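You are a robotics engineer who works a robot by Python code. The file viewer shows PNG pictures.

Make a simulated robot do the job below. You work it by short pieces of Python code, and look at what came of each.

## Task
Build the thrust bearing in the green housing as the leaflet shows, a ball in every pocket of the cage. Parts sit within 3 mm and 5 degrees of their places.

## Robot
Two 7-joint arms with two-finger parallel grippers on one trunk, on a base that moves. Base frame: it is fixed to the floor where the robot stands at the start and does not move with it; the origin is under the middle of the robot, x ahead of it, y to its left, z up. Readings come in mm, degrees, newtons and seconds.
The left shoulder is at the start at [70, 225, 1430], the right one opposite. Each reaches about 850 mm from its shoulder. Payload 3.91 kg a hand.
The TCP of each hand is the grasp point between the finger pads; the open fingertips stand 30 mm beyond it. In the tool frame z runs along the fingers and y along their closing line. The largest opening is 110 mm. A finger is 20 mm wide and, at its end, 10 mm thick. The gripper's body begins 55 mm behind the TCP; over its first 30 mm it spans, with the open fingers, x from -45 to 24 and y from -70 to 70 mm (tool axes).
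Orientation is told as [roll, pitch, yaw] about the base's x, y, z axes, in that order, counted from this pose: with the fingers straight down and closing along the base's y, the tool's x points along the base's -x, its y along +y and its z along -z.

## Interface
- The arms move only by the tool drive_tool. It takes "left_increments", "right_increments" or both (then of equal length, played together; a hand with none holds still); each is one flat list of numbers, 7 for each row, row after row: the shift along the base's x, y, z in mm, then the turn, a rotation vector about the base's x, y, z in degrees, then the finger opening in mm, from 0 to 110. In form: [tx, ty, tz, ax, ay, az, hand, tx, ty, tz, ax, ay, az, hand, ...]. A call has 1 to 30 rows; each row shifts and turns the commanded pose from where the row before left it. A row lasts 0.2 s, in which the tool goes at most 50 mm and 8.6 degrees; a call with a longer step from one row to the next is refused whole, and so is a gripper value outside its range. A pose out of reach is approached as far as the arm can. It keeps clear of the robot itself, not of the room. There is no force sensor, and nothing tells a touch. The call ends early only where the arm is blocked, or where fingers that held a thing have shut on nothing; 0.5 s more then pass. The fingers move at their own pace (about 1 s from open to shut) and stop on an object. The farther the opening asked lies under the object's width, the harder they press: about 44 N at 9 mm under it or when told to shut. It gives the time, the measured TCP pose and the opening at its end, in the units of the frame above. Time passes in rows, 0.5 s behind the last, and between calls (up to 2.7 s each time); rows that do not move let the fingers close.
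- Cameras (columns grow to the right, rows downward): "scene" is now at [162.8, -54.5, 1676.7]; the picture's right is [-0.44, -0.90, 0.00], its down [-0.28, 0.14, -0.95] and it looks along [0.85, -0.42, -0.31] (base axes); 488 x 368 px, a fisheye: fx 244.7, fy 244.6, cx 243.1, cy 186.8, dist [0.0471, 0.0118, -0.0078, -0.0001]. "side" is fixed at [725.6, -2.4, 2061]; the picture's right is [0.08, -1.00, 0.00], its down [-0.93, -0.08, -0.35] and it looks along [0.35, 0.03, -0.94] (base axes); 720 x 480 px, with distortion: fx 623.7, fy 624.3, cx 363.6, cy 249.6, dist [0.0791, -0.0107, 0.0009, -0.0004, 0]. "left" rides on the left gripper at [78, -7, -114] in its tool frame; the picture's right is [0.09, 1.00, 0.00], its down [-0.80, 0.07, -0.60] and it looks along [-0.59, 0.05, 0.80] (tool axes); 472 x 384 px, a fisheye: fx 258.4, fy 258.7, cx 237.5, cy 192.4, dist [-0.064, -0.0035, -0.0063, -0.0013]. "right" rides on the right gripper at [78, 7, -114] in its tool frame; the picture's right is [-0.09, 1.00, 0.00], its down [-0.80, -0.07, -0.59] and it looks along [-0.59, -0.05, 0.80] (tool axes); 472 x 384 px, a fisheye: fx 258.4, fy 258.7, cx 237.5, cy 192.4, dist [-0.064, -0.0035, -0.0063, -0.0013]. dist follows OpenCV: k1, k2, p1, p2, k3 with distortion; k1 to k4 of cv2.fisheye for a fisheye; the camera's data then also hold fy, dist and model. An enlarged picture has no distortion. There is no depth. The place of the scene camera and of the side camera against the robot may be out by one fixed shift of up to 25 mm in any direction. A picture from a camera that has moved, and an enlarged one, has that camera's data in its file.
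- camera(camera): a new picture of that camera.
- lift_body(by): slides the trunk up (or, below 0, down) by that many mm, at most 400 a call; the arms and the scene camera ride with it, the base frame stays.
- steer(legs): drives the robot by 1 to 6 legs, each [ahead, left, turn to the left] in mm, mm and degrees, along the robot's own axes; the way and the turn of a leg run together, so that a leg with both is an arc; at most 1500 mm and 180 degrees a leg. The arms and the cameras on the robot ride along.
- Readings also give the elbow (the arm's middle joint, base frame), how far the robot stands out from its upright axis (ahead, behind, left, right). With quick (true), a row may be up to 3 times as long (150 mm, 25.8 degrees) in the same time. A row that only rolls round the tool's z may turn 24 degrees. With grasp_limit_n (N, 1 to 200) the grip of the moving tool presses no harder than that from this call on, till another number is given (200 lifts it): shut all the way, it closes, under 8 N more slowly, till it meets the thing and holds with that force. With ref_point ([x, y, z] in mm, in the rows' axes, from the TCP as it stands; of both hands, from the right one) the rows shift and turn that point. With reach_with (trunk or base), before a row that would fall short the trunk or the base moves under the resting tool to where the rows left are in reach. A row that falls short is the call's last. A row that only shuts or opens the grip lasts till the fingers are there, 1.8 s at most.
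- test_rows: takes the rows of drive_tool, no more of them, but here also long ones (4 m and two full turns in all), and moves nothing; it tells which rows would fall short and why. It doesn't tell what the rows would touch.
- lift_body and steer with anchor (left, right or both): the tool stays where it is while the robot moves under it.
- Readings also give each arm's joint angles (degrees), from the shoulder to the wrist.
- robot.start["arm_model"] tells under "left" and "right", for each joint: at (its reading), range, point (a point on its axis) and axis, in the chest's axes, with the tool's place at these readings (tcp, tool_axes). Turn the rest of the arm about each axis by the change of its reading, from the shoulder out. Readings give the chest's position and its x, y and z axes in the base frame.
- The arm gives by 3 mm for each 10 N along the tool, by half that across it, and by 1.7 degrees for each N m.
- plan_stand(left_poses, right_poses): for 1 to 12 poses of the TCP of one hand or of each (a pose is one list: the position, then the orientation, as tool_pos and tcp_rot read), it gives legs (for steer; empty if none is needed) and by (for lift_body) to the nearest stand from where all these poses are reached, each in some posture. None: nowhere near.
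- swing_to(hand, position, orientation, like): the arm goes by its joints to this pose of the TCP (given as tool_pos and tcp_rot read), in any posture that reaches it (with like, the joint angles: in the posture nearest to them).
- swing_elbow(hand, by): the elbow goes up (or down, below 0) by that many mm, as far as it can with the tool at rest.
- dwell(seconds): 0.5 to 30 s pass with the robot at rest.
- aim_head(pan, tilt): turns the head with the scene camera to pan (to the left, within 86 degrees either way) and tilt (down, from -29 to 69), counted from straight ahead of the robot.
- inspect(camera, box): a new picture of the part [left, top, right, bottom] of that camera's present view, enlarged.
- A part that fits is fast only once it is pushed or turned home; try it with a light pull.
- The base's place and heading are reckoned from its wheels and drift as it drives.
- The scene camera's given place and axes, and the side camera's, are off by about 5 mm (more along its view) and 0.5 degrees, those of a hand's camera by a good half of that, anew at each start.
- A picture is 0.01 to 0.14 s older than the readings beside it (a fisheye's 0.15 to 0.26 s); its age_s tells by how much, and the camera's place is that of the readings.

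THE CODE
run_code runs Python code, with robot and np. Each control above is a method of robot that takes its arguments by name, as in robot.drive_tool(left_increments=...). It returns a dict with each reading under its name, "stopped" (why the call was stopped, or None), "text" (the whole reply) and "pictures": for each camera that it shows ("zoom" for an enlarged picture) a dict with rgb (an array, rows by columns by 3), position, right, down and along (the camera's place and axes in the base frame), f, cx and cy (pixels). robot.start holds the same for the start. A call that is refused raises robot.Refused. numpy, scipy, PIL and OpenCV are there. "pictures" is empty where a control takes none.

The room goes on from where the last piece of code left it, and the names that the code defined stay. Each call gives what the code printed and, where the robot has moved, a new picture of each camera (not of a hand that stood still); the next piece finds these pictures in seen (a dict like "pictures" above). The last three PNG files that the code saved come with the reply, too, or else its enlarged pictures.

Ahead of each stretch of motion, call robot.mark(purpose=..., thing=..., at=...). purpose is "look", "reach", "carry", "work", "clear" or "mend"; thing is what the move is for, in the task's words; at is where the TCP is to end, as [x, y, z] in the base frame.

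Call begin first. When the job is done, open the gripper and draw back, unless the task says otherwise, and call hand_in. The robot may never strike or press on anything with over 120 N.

Request:
begin()

```text
The code runs in /workdir/runs/start0.
time: 0.0
left_tool_pos: [284.4, 111.4, 1044.3]
left_tcp_rot: [0.0, 0.2, 0.0]
left_width: 110.0
left_joint angles: [-22.4, 11.8, -25.9, 132.0, 0.5, -106.7, 27.7]
left_elbow: [-27.7, 279.9, 1151.2]
right_tool_pos: [458.6, -224.8, 1054.3]
right_tcp_rot: [-0.1, 0.0, 0.0]
right_width: 110.1
right_joint angles: [75.6, 48.9, -91.7, 98.4, -78.8, -11.2, 138.5]
right_elbow: [275.4, -435.4, 1375.4]
trunk travel left (down, up): [-925.0, 15.0]
robot x, y, heading: [-0.8, 1.1, -0.1]
stands out: [529.0, 265.0, 345.0, 508.0]
chest position: [3.4, -0.8, 1430.6]
chest axes: [[1.0, 0.0, -0.0028], [0.0, 1.0, 0.0008], [0.0028, -0.0008, 1.0]]
head pan, tilt: [-26.2, 18.1]
at 0 s; pictures: scene, right, left, side
```

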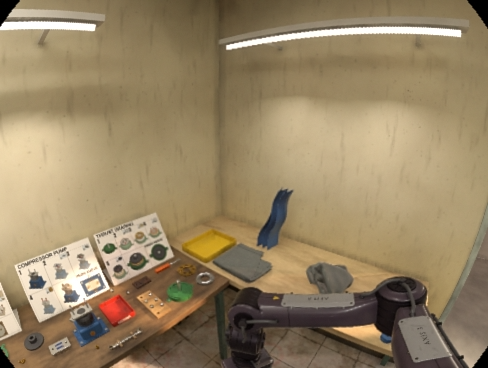

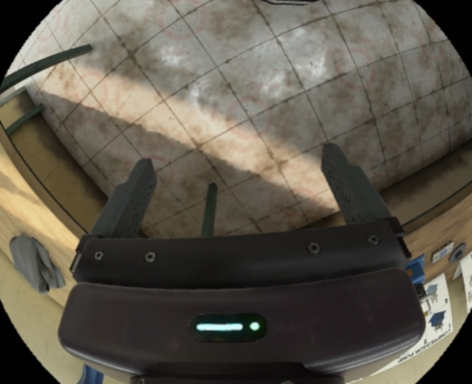

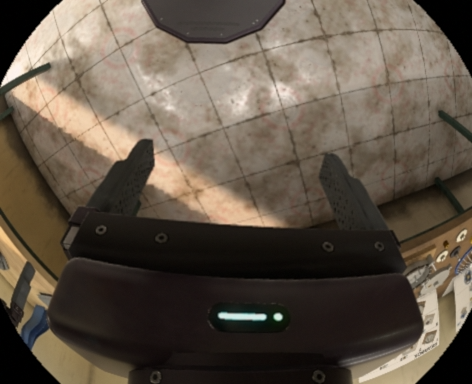

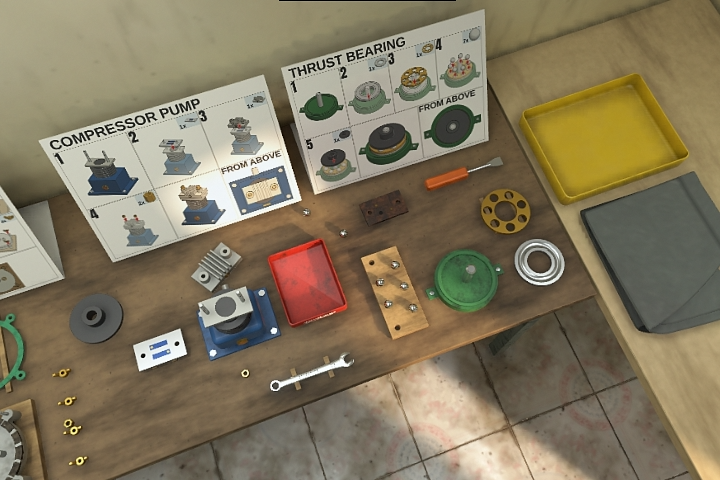

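```python
from PIL import Image
import json
def sv(rgb,name,scale=1):
    im=Image.fromarray(np.asarray(rgb).astype(np.uint8))
    if scale!=1: im=im.resize((int(im.width*scale),int(im.height*scale)),Image.LANCZOS)
    im.save(name)
r=robot.inspect(camera="side",box=[275,0,505,200])
print(r['text']); z=r['pictures']['zoom']; print({k:(v if k!='rgb' else v.shape) for k,v in z.items()})
sv(z['rgb'],'a.png')
r=robot.inspect(camera="side",box=[340,170,580,350])
sv(r['pictures']['zoom']['rgb'],'b.png')
print({k:(v if k!='pictures' else 0) for k,v in robot.start.items()})
print({k:(v if k!='rgb' else v.shape) for k,v in robot.start['pictures']['side'].items()})
```

```text
2.45 times; it has an f, cx and cy of its own
{'position': array([ 725.6,   -2.4, 2061. ]), 'right': array([ 0.0841, -0.9965,  0.    ]), 'down': array([-0.9335, -0.0788, -0.3497]), 'along': array([ 0.3485,  0.0294, -0.9369]), 'f': 1526.9, 'cx': 295.8, 'cy': 602.8, 'age_s': 0.042, 'rgb': (482, 720, 3)}
{'stopped': None, 'text': 'time: 0.0\nleft_tool_pos: [284.4, 111.4, 1044.3]\nleft_tcp_rot: [0.0, 0.2, 0.0]\nleft_width: 110.0\nleft_joint angles: [-22.4, 11.8, -25.9, 132.0, 0.5, -106.7, 27.7]\nleft_elbow: [-27.7, 279.9, 1151.2]\nright_tool_pos: [458.6, -224.8, 1054.3]\nright_tcp_rot: [-0.1, 0.0, 0.0]\nright_width: 110.1\nright_joint angles: [75.6, 48.9, -91.7, 98.4, -78.8, -11.2, 138.5]\nright_elbow: [275.4, -435.4, 1375.4]\ntrunk travel left (down, up): [-925.0, 15.0]\nrobot x, y, heading: [-0.8, 1.1, -0.1]\nstands out: [529.0, 265.0, 345.0, 508.0]\nchest position: [3.4, -0.8, 1430.6]\nchest axes: [[1.0, 0.0, -0.0028], [0.0, 1.0, 0.0008], [0.0028, -0.0008, 1.0]]\nhead pan, tilt: [-26.2, 18.1]', 'time': 0.0, 'left_tool_pos': [284.4, 111.4, 1044.3], 'left_tcp_rot': [0.0, 0.2, 0.0], 'left_width': 110.0, 'left_joint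 angles': [-22.4, 11.8, -25.9, 132.0, 0.5, -106.7, 27.7], 'left_elbow': [-27.7, 279.9, 1151.2], 'right_tool_pos': [458.6, -224.8, 1054.3], 'right_tcp_rot': [-0.1, 0.0, 0.0], 'right_width': 110.1, 'right_joint angles': [75.6, 48.9, -91.7, 98.4, -78.8, -11.2, 138.5], 'right_elbow': [275.4, -435.4, 1375.4], 'trunk travel left (down, up)': [-925.0, 15.0], 'robot x, y, heading': [-0.8, 1.1, -0.1], 'stands out': [529.0, 265.0, 345.0, 508.0], 'chest position': [3.4, -0.8, 1430.6], 'chest axes': [[1.0, 0.0, -0.0028], [0.0, 1.0, 0.0008], [0.0028, -0.0008, 1.0]], 'head pan, tilt': [-26.2, 18.1], 'pictures': 0, 'arm_model': {'left': {'at': [-22.39, 11.76, -25.86, 131.98, 0.53, -106.74, 27.73], 'range': [[-66.0, 170.0], [-23.0, 147.0], [-147.0, 147.0], [2.0, 144.0], [-84.0, 84.0], [-115.0, 115.0], [-172.0, 172.0]], 'point': [[66.0, 156.1, 0.3], [66.0, 226.1, 0.2], [32.6, 244.4, -81.4], [-29.2, 278.5, -280.2], [216.0, 146.6, -216.0], [279.4, 113.2, -194.1], [279.7, 113.1, -249.1]], 'axis': [[0.0, -1.0, 0.0008], [0.9257, -0.0003, -0.3784], [0.3704, -0.2032, 0.9064], [-0.4731, -0.881, -0.0041], [-0.2593, 0.1348, 0.9563], [-0.4653, -0.8852, -0.0014], [-0.0045, 0.0008, 1.0]], 'slides': [False, False, False, False, False, False, False], 'tcp': [280.3, 113.0, -384.1], 'tool_axes': [[-1.0, 0.0, -0.0045], [0.0, 1.0, -0.0008], [0.0045, -0.0008, -1.0]]}, 'right': {'at': [75.58, 48.93, -91.72, 98.39, -78.75, -11.23, 138.52], 'range': [[-66.0, 170.0], [-23.0, 147.0], [-147.0, 147.0], [2.0, 144.0], [-84.0, 84.0], [-115.0, 115.0], [-172.0, 172.0]], 'point': [[66.0, -153.9, 0.5], [66.0, -223.9, 0.6], [123.3, -291.7, -14.0], [271.5, -437.0, -52.1], [463.5, -233.5, -109.9], [452.9, -223.9, -183.5], [453.2, -223.9, -238.5]], 'axis': [[0.0, -1.0, 0.0008], [-0.2462, -0.0008, -0.9692], [0.6368, -0.754, -0.1612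], [0.268, 0.0205, 0.9632], [0.7355, -0.6501, -0.1909], [0.6626, 0.749, 0.0022], [0.0045, -0.001, -1.0]], 'slides': [False, False, False, False, False, False, False], 'tcp': [453.8, -224.1, -373.5], 'tool_axes': [[-1.0, 0.0003, -0.0045], [0.0003, 1.0, -0.001], [0.0045, -0.001, -1.0]]}}}
{'position': array([ 725.6,   -2.4, 2061. ]), 'right': array([ 0.0841, -0.9965,  0.    ]), 'down': array([-0.9335, -0.0788, -0.3497]), 'along': array([ 0.3485,  0.0294, -0.9369]), 'f': 623.7, 'cx': 363.6, 'cy': 249.6, 'fy': 624.3, 'dist': array([ 0.0791, -0.0107,  0.0009, -0.0004,  0.    ]), 'model': 'radial', 'age_s': 0.042, 'rgb': (480, 720, 3)}
at 0 s; pictures: a.png, b.png
```

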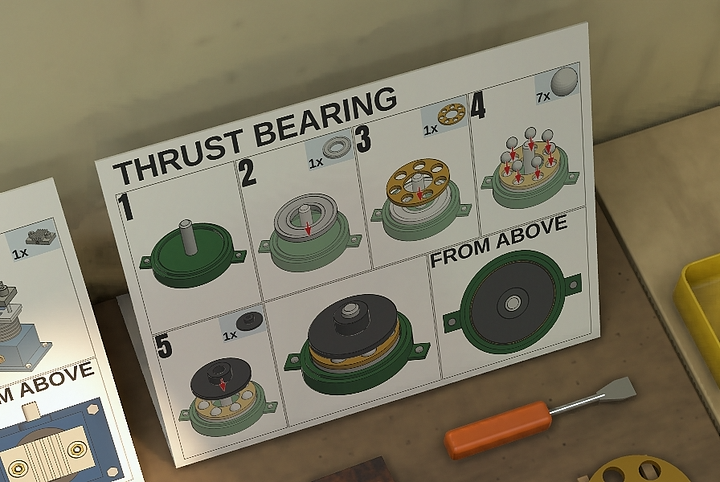

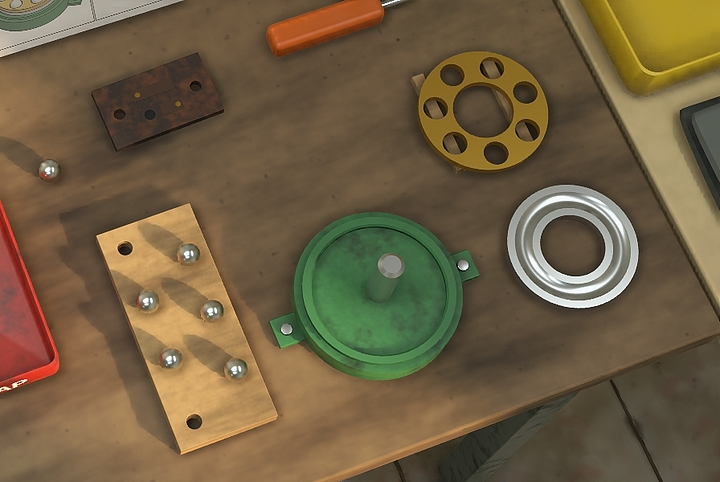

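```python
Z={}
def zoom(cam,box,name,scale=1):
    r=robot.inspect(camera=cam,box=box); z=r['pictures']['zoom']; Z[name]=z; sv(z['rgb'],name+'.png',scale); print(name,r['text'],z['f'],z['cx'],z['cy'],z['rgb'].shape); return z
zoom('side',[335,30,455,120],'l1',1.5)
zoom('side',[400,15,500,105],'l2',1.5)
zoom('side',[305,110,425,195],'l3',1.5)
```

```text
l1 5.44 times; it has an f, cx and cy of its own 3394.7 189.9 1183.6 (482, 720, 3)
l2 5.44 times; it has an f, cx and cy of its own 3394.7 -106.8 1263.1 (482, 720, 3)
l3 5.71 times; it has an f, cx and cy of its own 3559.7 351.9 793.2 (482, 720, 3)
at 0 s; pictures: l1.png, l2.png, l3.png
```

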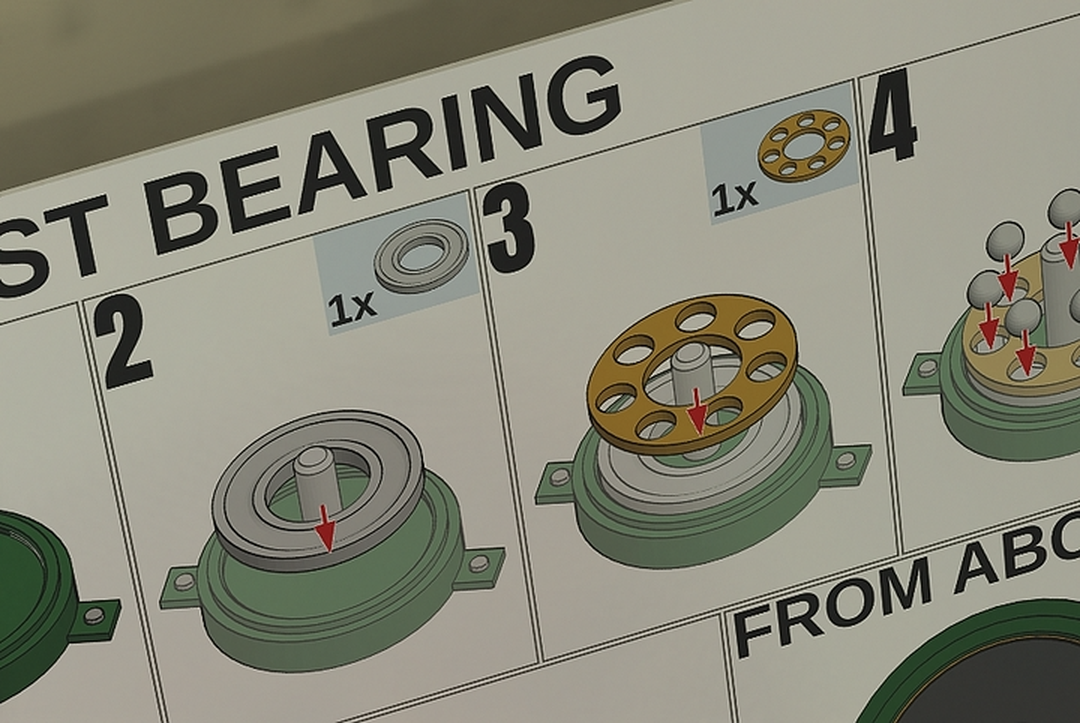

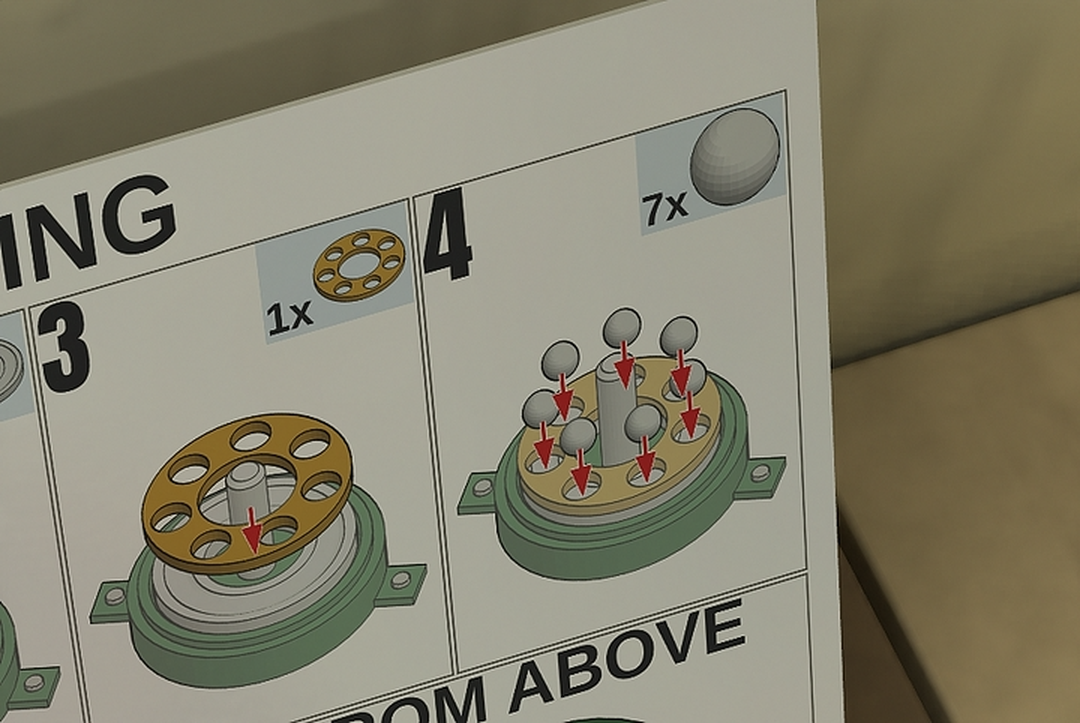

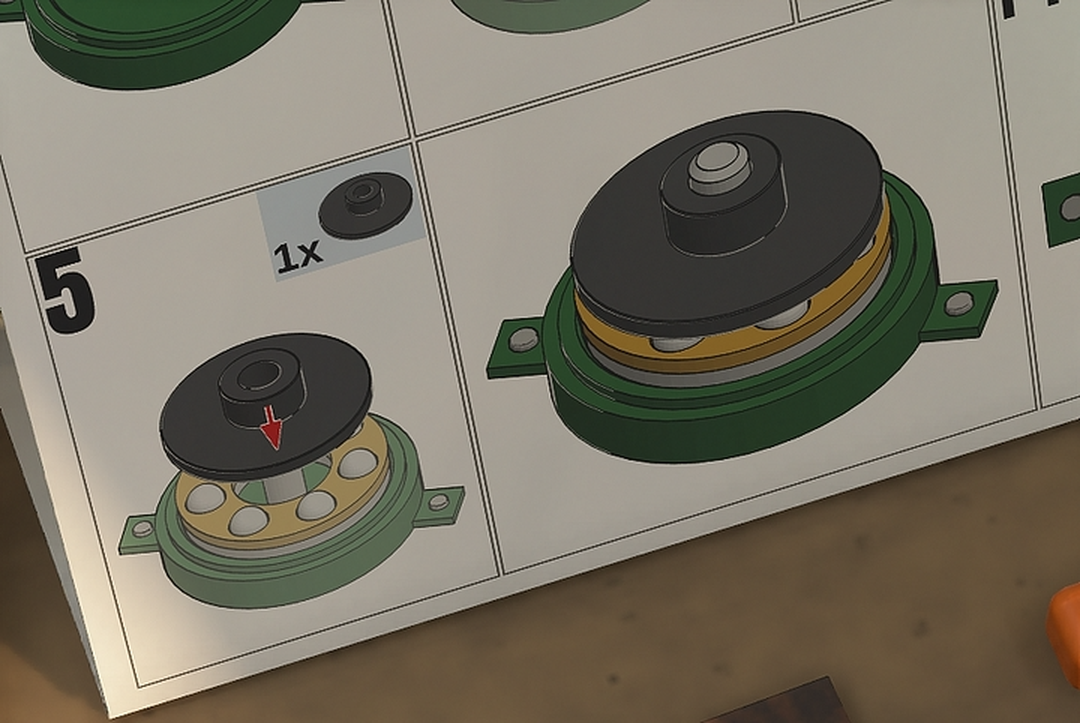

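```python
zoom('side',[40,275,160,355],'p1',1.3)
zoom('side',[270,185,390,265],'p2',1.3)
zoom('side',[460,180,600,295],'p3',1.3)
```

```text
p1 6.07 times; it has an f, cx and cy of its own 3787.9 1934.3 -150.2 (482, 720, 3)
p2 6.01 times; it has an f, cx and cy of its own 3746.5 561.1 388.7 (482, 720, 3)
p3 4.21 times; it has an f, cx and cy of its own 2623.8 -334.5 291.8 (482, 720, 3)
at 0 s; pictures: p1.png, p2.png, p3.png
```

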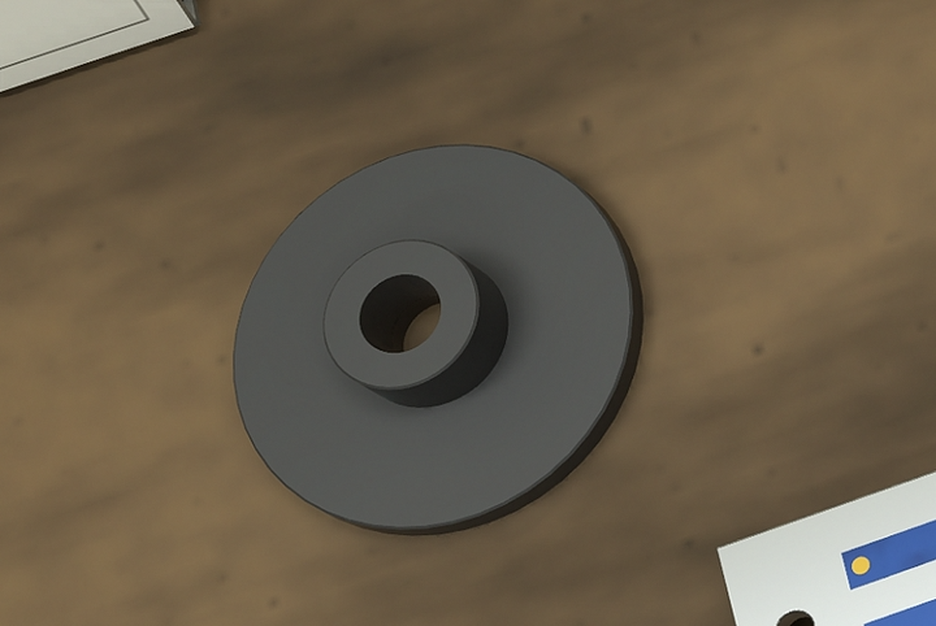

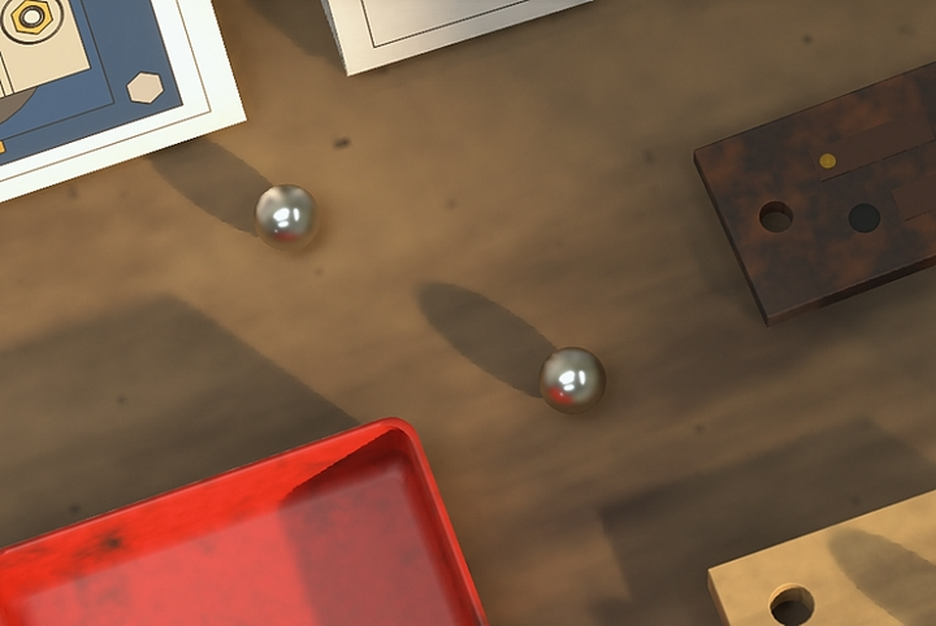

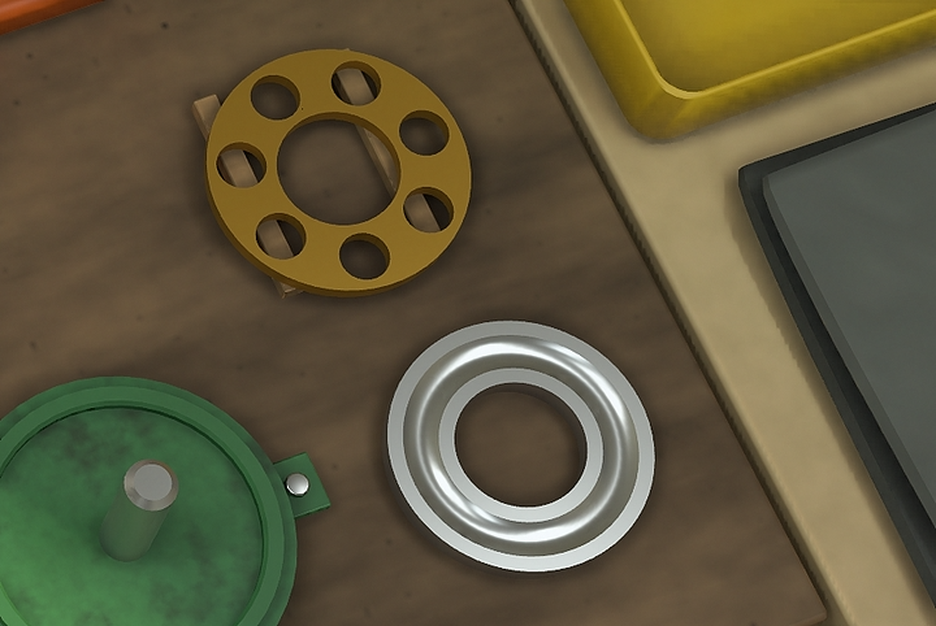

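```python
robot.mark(purpose="look",thing="bearing parts on the bench",at=[458.6,-224.8,1054.3])
r=robot.aim_head(pan=0,tilt=40)
print(r['text']); print(r['pictures'].keys())
p=robot.camera(camera='scene')['pictures']['scene']
print({k:(v if k!='rgb' else v.shape) for k,v in p.items()})
sv(p['rgb'],'sc.png',2)
zoom('side',[340,235,460,345],'p4',1.3)
zoom('side',[405,235,525,320],'p5',1.3)
```

```text
time: 1.3
left_tool_pos: [284.7, 111.0, 1043.9]
left_tcp_rot: [0.1, 0.2, 0.0]
left_width: 110.0
left_joint angles: [-22.3, 11.7, -25.9, 131.8, 0.5, -106.8, 27.8]
left_elbow: [-25.4, 278.5, 1152.1]
right_tool_pos: [458.9, -225.2, 1054.4]
right_tcp_rot: [0.0, 0.0, 0.0]
right_width: 110.1
right_joint angles: [75.6, 49.0, -91.7, 98.3, -78.8, -11.1, 138.4]
right_elbow: [275.4, -435.4, 1375.4]
trunk travel left (down, up): [-925.0, 15.0]
robot x, y, heading: [-0.8, 1.1, -0.1]
stands out: [530.0, 265.0, 344.0, 508.0]
chest position: [3.4, -0.8, 1430.6]
chest axes: [[1.0, 0.0, -0.0028], [0.0, 1.0, 0.0008], [0.0028, -0.0008, 1.0]]
head pan, tilt: [0.0, 40.0]
dict_keys([])
{'position': array([ 1.6150e+02, -1.2000e+00,  1.6328e+03]), 'right': array([ 7.e-04, -1.e+00, -8.e-04]), 'down': array([-6.443e-01,  2.000e-04, -7.648e-01]), 'along': array([ 0.7648,  0.001 , -0.6443]), 'f': 244.7, 'cx': 243.1, 'cy': 186.8, 'fy': 244.6, 'dist': array([ 0.0471,  0.0118, -0.0078, -0.0001]), 'model': 'fisheye', 'age_s': 0.162, 'rgb': (368, 488, 3)}
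p4 4.40 times; it has an f, cx and cy of its own 2741.7 200.2 64.1 (482, 720, 3)
p5 5.69 times; it has an f, cx and cy of its own 3545.8 -214.2 83.0 (482, 720, 3)
at 1 s; pictures: scene, side, sc.png, p4.png, p5.png
```

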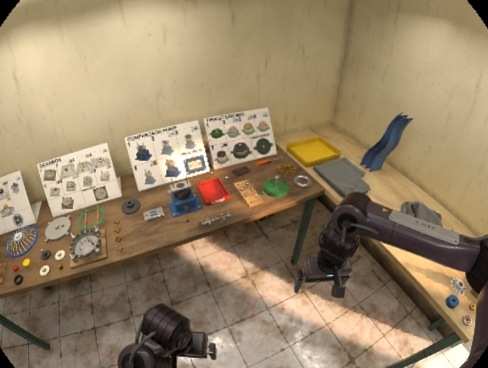

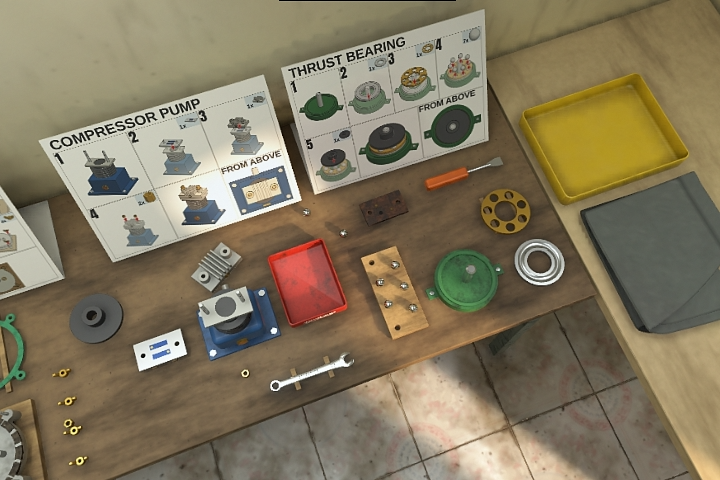

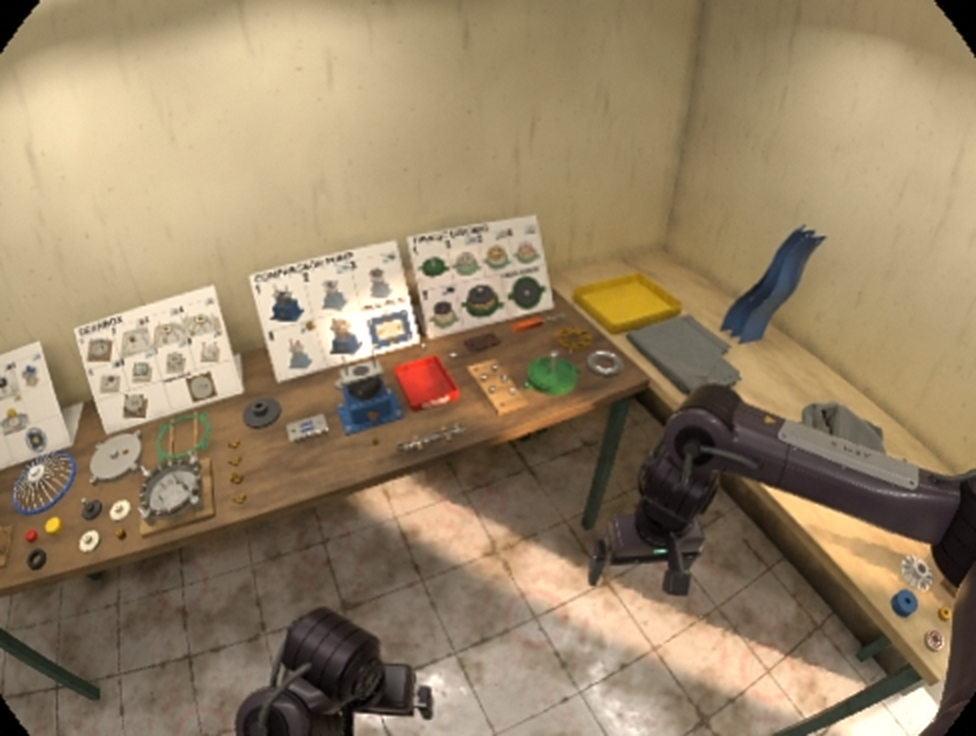

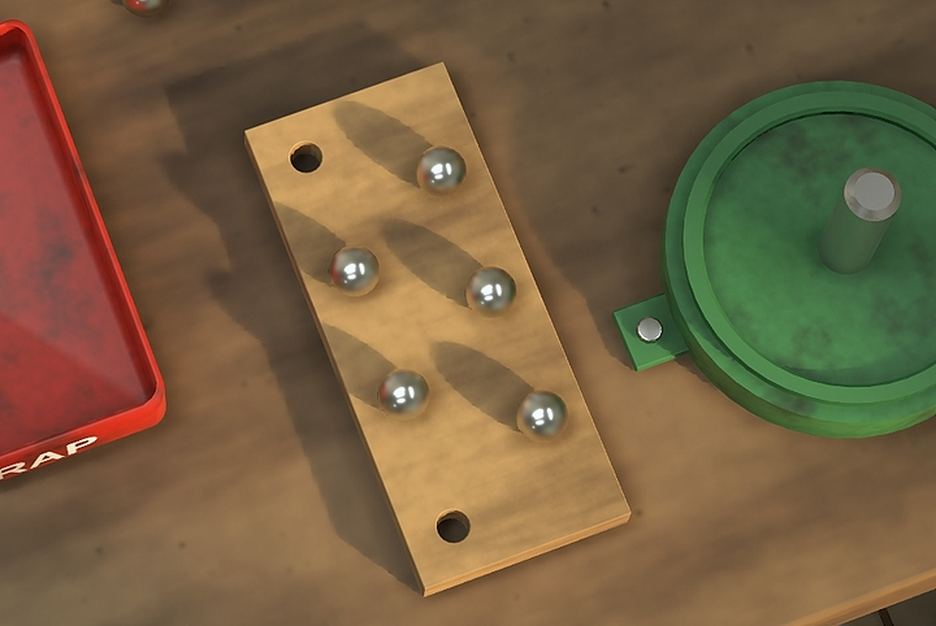

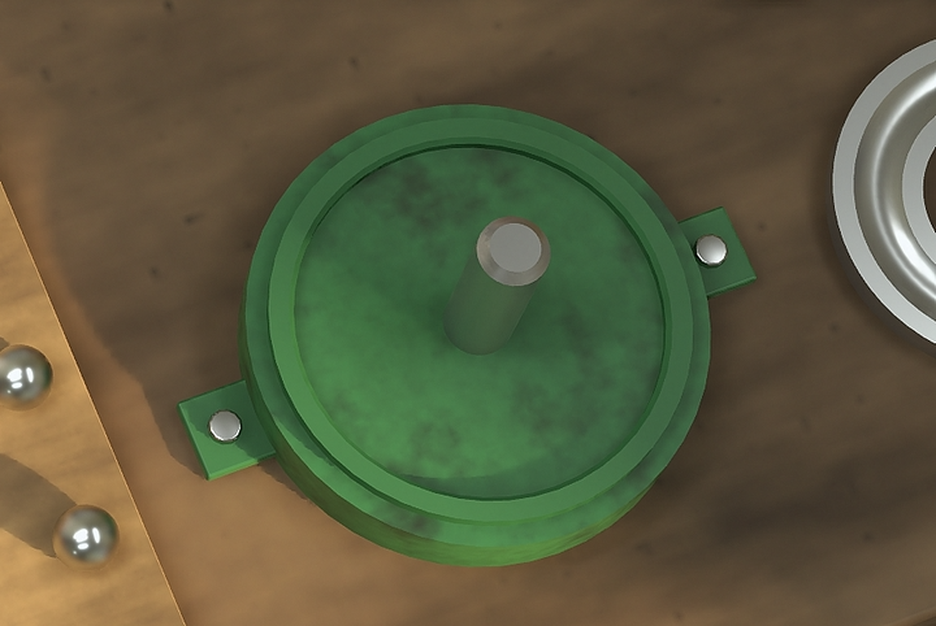

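```python
zoom('scene',[250,155,330,210],'s1',2)
zoom('scene',[195,160,275,215],'s2',2)
zoom('scene',[100,180,180,235],'s3',2)
```

```text
s1 5.83 times; it has an f, cx and cy of its own 1427.3 -40.6 270.1 (488, 488, 3)
s2 6.03 times; it has an f, cx and cy of its own 1475.3 293.8 239.7 (488, 488, 3)
s3 5.07 times; it has an f, cx and cy of its own 1240.1 814.0 125.9 (488, 488, 3)
at 1 s; pictures: s1.png, s2.png, s3.png
```

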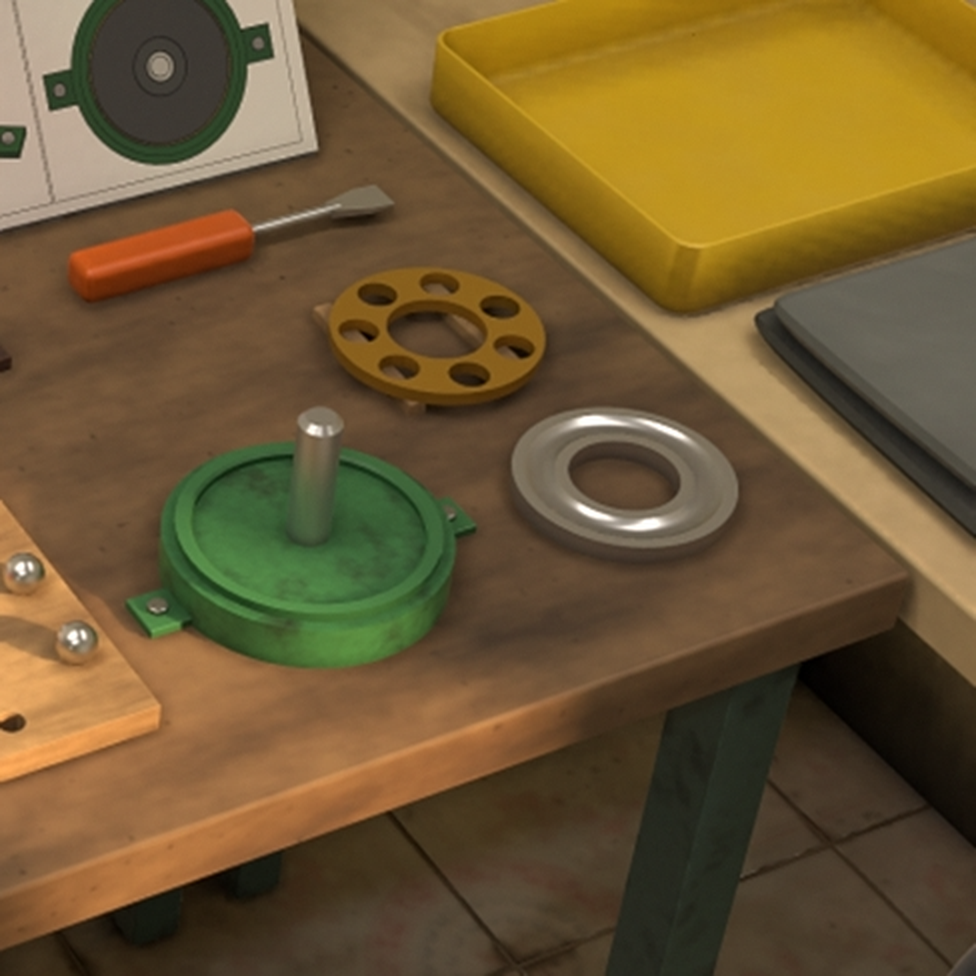

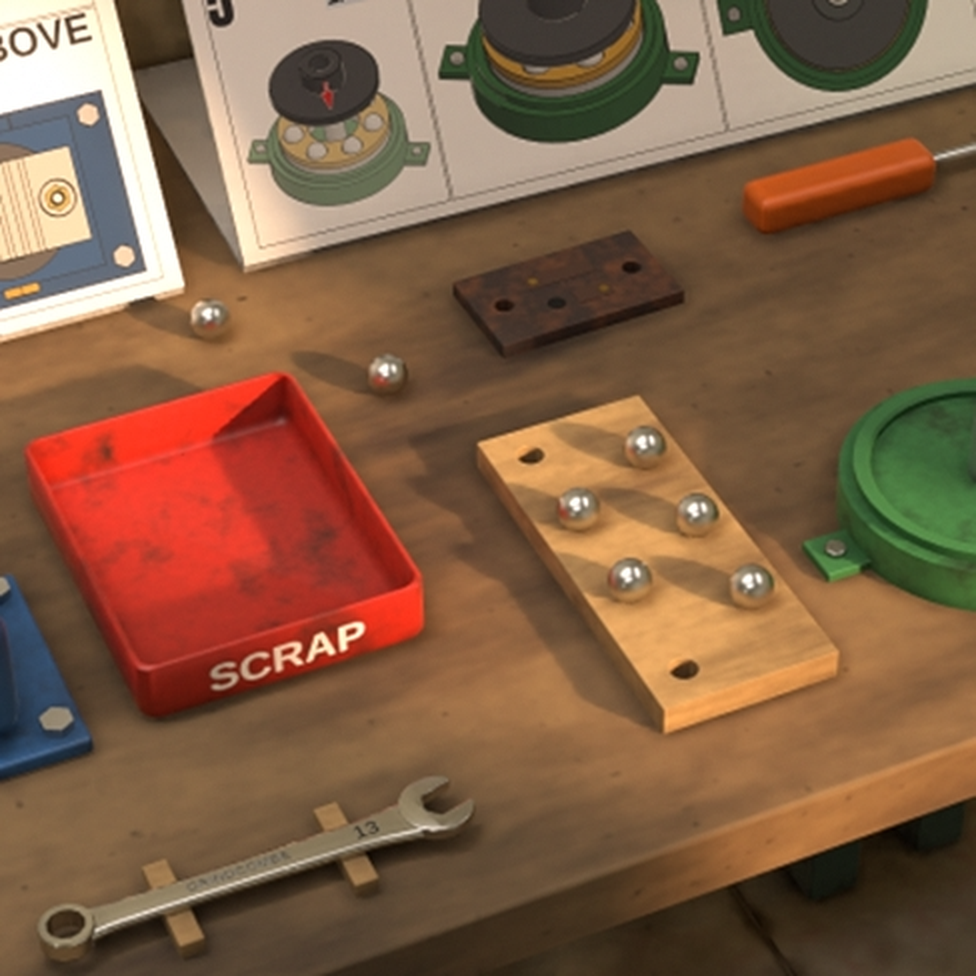

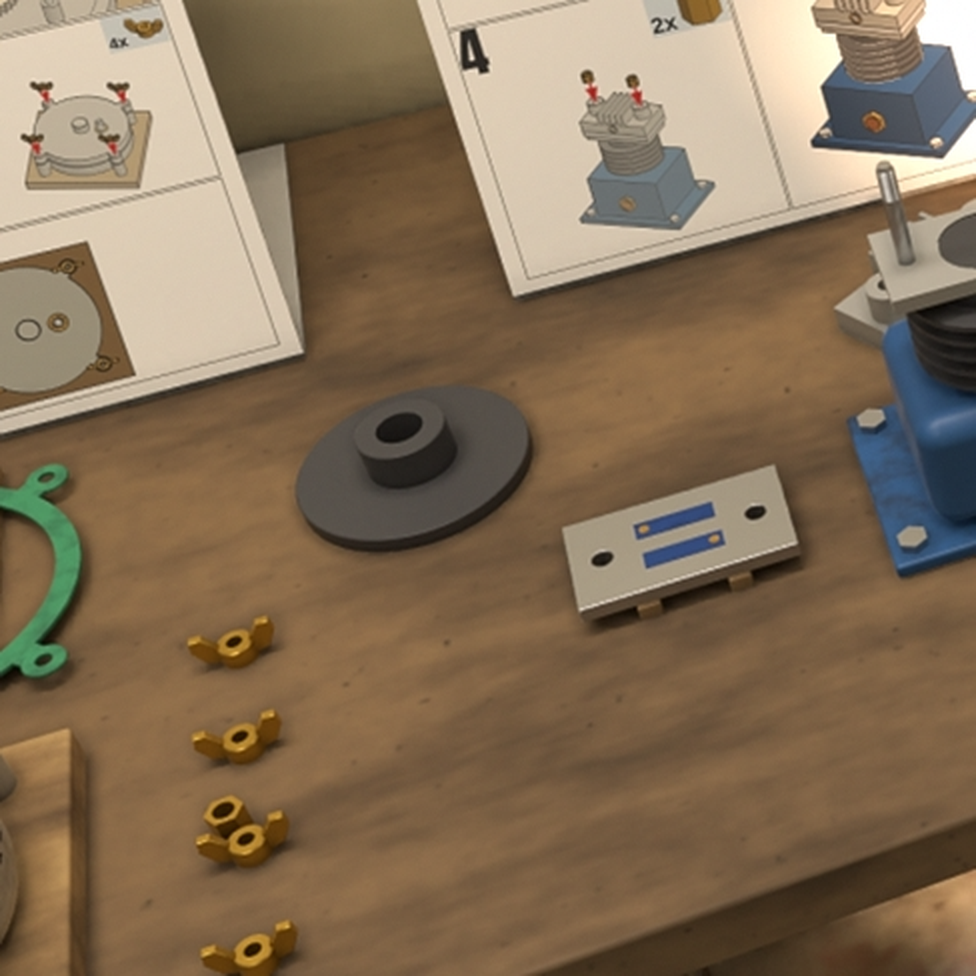

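```python
import cv2
np.set_printoptions(precision=2,suppress=True,linewidth=150)
def camR(p):
    R=np.array([p['right'],p['down'],p['along']],float).T
    U,S,Vt=np.linalg.svd(R); return U@Vt
def ray(p,u,v,s=1):
    u=(u+0.5)/s-0.5; v=(v+0.5)/s-0.5
    K=np.array([[p['f'],0,p['cx']],[0,p.get('fy',p['f']),p['cy']],[0,0,1.]])
    pt=np.array([[[u,v]]],float)
    if p.get('model')=='fisheye': x,y=cv2.fisheye.undistortPoints(pt,K,np.array(p['dist'],float))[0,0]
    elif 'dist' in p and p['dist'] is not None: x,y=cv2.undistortPoints(pt,K,np.array(p['dist'],float))[0,0]
    else: x,y=(u-p['cx'])/p['f'],(v-p['cy'])/p.get('fy',p['f'])
    d=camR(p)@np.array([x,y,1.]); return np.array(p['position'],float),d/np.linalg.norm(d)
def proj(p,X,s=1):
    X=np.atleast_2d(np.array(X,float)); c=(X-np.array(p['position']))@camR(p)
    K=np.array([[p['f'],0,p['cx']],[0,p.get('fy',p['f']),p['cy']],[0,0,1.]])
    if p.get('model')=='fisheye': uv=cv2.fisheye.projectPoints(c[None],np.zeros(3),np.zeros(3),K,np.array(p['dist'],float))[0][0]
    elif 'dist' in p and p['dist'] is not None: uv=cv2.projectPoints(c,np.zeros(3),np.zeros(3),K,np.array(p['dist'],float))[0][:,0]
    else: uv=np.c_[c[:,0]/c[:,2]*p['f']+p['cx'],c[:,1]/c[:,2]*p.get('fy',p['f'])+p['cy']]
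    return (uv+0.5)*s-0.5
def tri(*rays):
    A=np.zeros((3,3));b=np.zeros(3)
    for o,d in rays:
        M=np.eye(3)-np.outer(d,d);A+=M;b+=M@o
    X=np.linalg.solve(A,b)
    return X,[round(float(np.linalg.norm(np.cross(X-o,d))),2) for o,d in rays]
def onz(r,z):
    o,d=r; return o+d*(z-o[2])/d[2]
prs={'post':(('p5',514,247),('s1',319,417)),
'screwL':(('p5',225,426),('s1',157,605)),
'b1':(('p4',441,171),('s2',645,447)),
'b2':(('p4',354,271),('s2',577,509)),
'b3':(('p4',491,291),('s2',697,514)),
'b4':(('p4',403,393),('s2',629,580)),
'b5':(('p4',542,415),('s2',751,585)),
'b6':(('p2',572,380),('s2',387,374)),
'b7':(('p2',287,217),('s2',210,319)),
'rackc1':(('p4',245,131),('s2',477,442)),
'rackc2':(('p4',443,63),('s2',638,395)),
'rackc3':(('p4',630,513),('s2',838,651)),
'rackc4':(('p4',423,589),('s2',665,709)),
'tabcorner':(('p3',826,615),('s1',906,574)),
'race':(('p3',521,445),('s1',624,476)),
'cage':(('p3',339,169),('s1',437,329)),
'plate':(('p1',400,313),('s3',399,427)),
'leafc':(('p2',349,75),('s2',246,269)),
}
T={}
for k,(a,b) in prs.items():
    X,e=tri(ray(Z[a[0]],a[1],a[2],1.3),ray(Z[b[0]],b[1],b[2],2)); T[k]=X; print(k,X,e)
```

```text
post [1144.93 -178.3   874.85] [4.66, 4.66]
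screwL [1112.11 -109.78  794.78] [4.38, 4.38]
b1 [1162.54  -28.89  808.46] [4.01, 4.01]
b2 [1121.08    0.63  808.15] [4.22, 4.22]
b3 [1117.66  -50.39  808.29] [3.89, 3.89]
b4 [1076.55  -20.91  807.35] [3.91, 3.91]
b5 [1072.33  -71.66  808.38] [3.94, 3.94]
b6 [1229.34   88.45  796.79] [4.09, 4.09]
b7 [1272.45  173.95  795.83] [4.23, 4.23]
rackc1 [1174.6    45.39  801.35] [4.09, 4.09]
rackc2 [1208.15  -26.69  801.41] [4.26, 4.26]
rackc3 [1040.75 -106.06  800.53] [3.74, 3.74]
rackc4 [1006.52  -33.98  800.94] [3.2, 3.2]
tabcorner [1144.39 -453.87  785.46] [5.35, 5.35]
race [1199.98 -333.74  797.8 ] [4.98, 4.98]
cage [1310.44 -261.11  802.32] [4.92, 4.92]
plate [1000.94  575.06  817.96] [3.37, 3.37]
leafc [1321.13  162.    789.47] [4.06, 4.06]
at 1 s; pictures: none, as the robot has not moved
```

```python
zoom('scene',[285,235,365,310],'g1',2)
zoom('right',[90,130,210,250],'g2',2)
zoom('right',[290,120,410,240],'g3',2)
```

```text
g1 4.89 times; it has an f, cx and cy of its own 1197.1 -209.1 -228.8 (488, 488, 3)
g2 3.18 times; it has an f, cx and cy of its own 821.5 559.5 245.3 (472, 472, 3)
g3 2.78 times; it has an f, cx and cy of its own 718.0 -148.7 282.6 (472, 472, 3)
at 1 s; pictures: g1.png, g2.png, g3.png
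```

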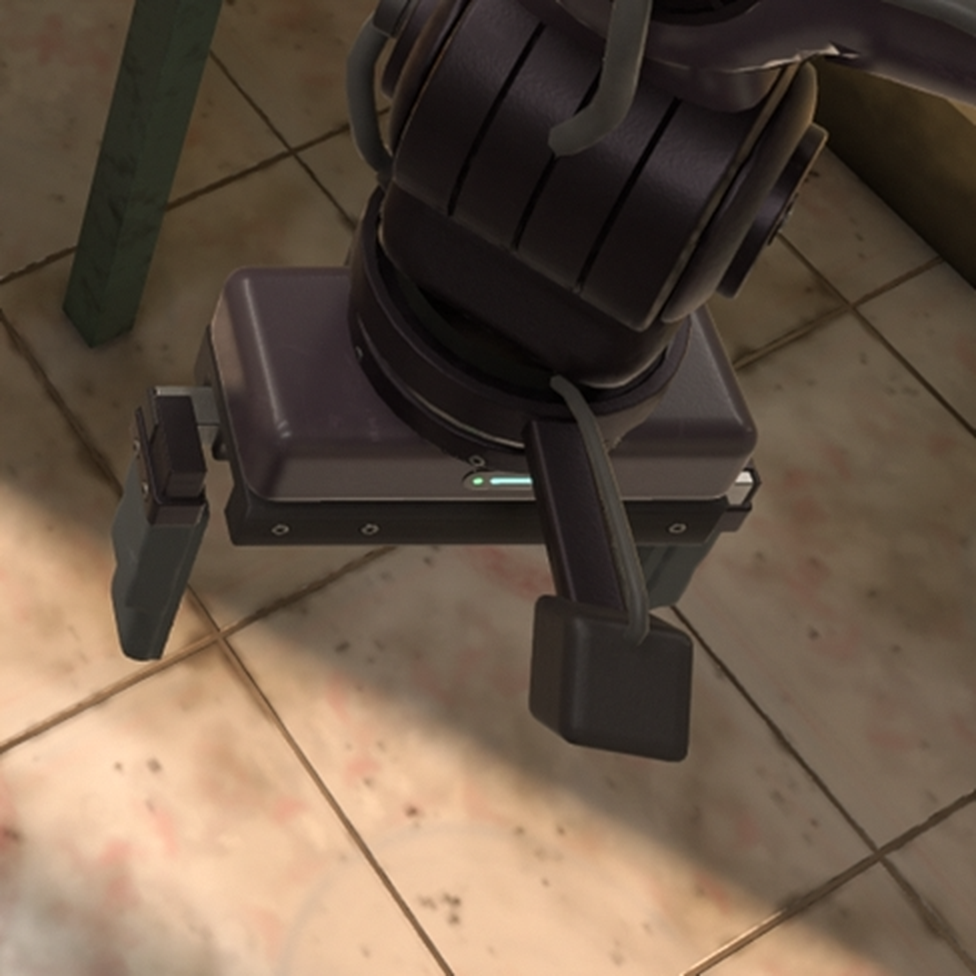

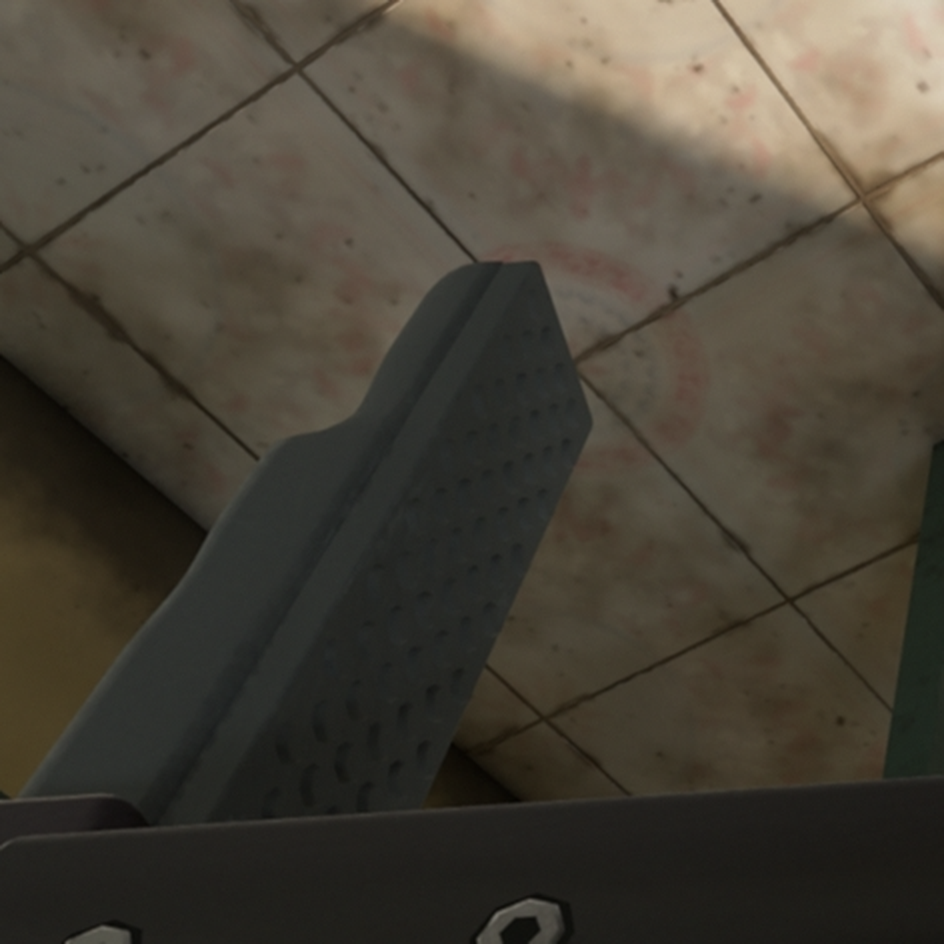

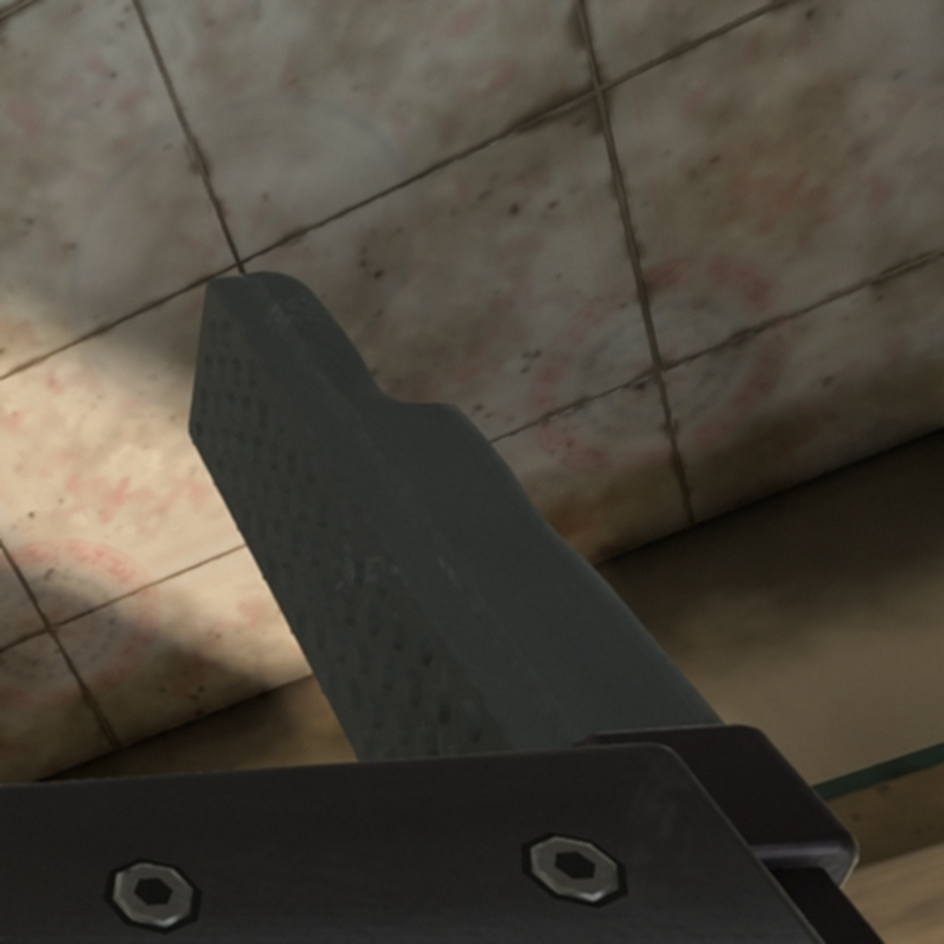

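```python
from scipy.spatial.transform import Rotation as Rot
R0=np.diag([-1.,1,-1])
def toolR(rpy): return Rot.from_euler('xyz',rpy,degrees=True).as_matrix()@R0
st=r
def intool(p,pos,rpy):
    R=toolR(rpy); q=dict(p); q['position']=R.T@(np.array(p['position'])-np.array(pos))
    for k in('right','down','along'): q[k]=R.T@np.array(p[k])
    return q
g2=intool(Z['g2'],st['right_tool_pos'],st['right_tcp_rot']); g3=intool(Z['g3'],st['right_tool_pos'],st['right_tcp_rot'])
print(g2['position'],camR(g2).T*100)
def onx(r,x):
    o,d=r; return o+d*(x-o[0])/d[0]
def ony(r,x):
    o,d=r; return o+d*(x-o[1])/d[1]
print(proj(g2,[[10,-55,30],[-10,-55,30]],2),proj(g3,[[10,55,30],[-10,55,30]],2))
for uv in [(538,262),(500,262),(470,264),(440,282),(400,340),(358,412),(330,428),(285,438),(258,462),(205,540),(160,612),(130,645),(25,795),(215,820),(400,500)]:
    print(uv,onx(ray(g2,*uv,2),10))
for uv in [(207,280),(250,273),(290,278),(320,305),(385,395),(455,405),(545,520),(720,720),(515,750)]:
    print(uv,onx(ray(g3,*uv,2),10))
for g,uv in[(g2,(538,262)),(g2,(593,424)),(g3,(207,280)),(g3,(189,433))]: print(onz(ray(g,*uv,2),30))
```

```text
[  76.4    5.2 -112.7] [[ -8.72  99.62  -0.08]
 [-80.3   -7.07 -59.17]
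 [-58.95  -5.09  80.62]]
[[552.17 210.51]
 [608.68 386.18]] [[226.6  237.72]
 [204.15 402.5 ]]
(538, 262) [ 10.   -53.32  19.44]
(500, 262) [ 10.   -57.02  20.05]
(470, 264) [ 10.   -59.84  20.12]
(440, 282) [ 10.   -61.59  17.05]
(400, 340) [ 10.   -61.64   7.02]
(358, 412) [ 10.   -61.04  -4.08]
(330, 428) [ 10.   -62.5   -6.15]
(285, 438) [ 10.   -65.72  -7.12]
(258, 462) [ 10.   -66.52 -10.26]
(205, 540) [ 10.   -66.21 -19.96]
(160, 612) [ 10.   -65.67 -27.93]
(130, 645) [ 10.   -66.11 -31.23]
(25, 795) [ 10.   -65.85 -44.61]
(215, 820) [ 10.   -52.81 -47.64]
(400, 500) [ 10.   -53.06 -16.71]
(207, 280) [10.   50.31 20.53]
(250, 273) [10.   54.8  21.32]
(290, 278) [10.   58.18 19.51]
(320, 305) [10.   59.   13.33]
(385, 395) [10.   58.59 -4.05]
(455, 405) [10.   63.48 -6.52]
(545, 520) [ 10.    63.   -23.69]
(720, 720) [ 10.    63.44 -45.89]
(515, 750) [ 10.    50.24 -47.38]
[  4.7  -57.99  30.  ]
[-14.45 -57.9   30.  ]
[ 5.28 53.52 30.  ]
[-13.94  53.73  30.  ]
at 1 s; pictures: none, as the robot has not moved
```

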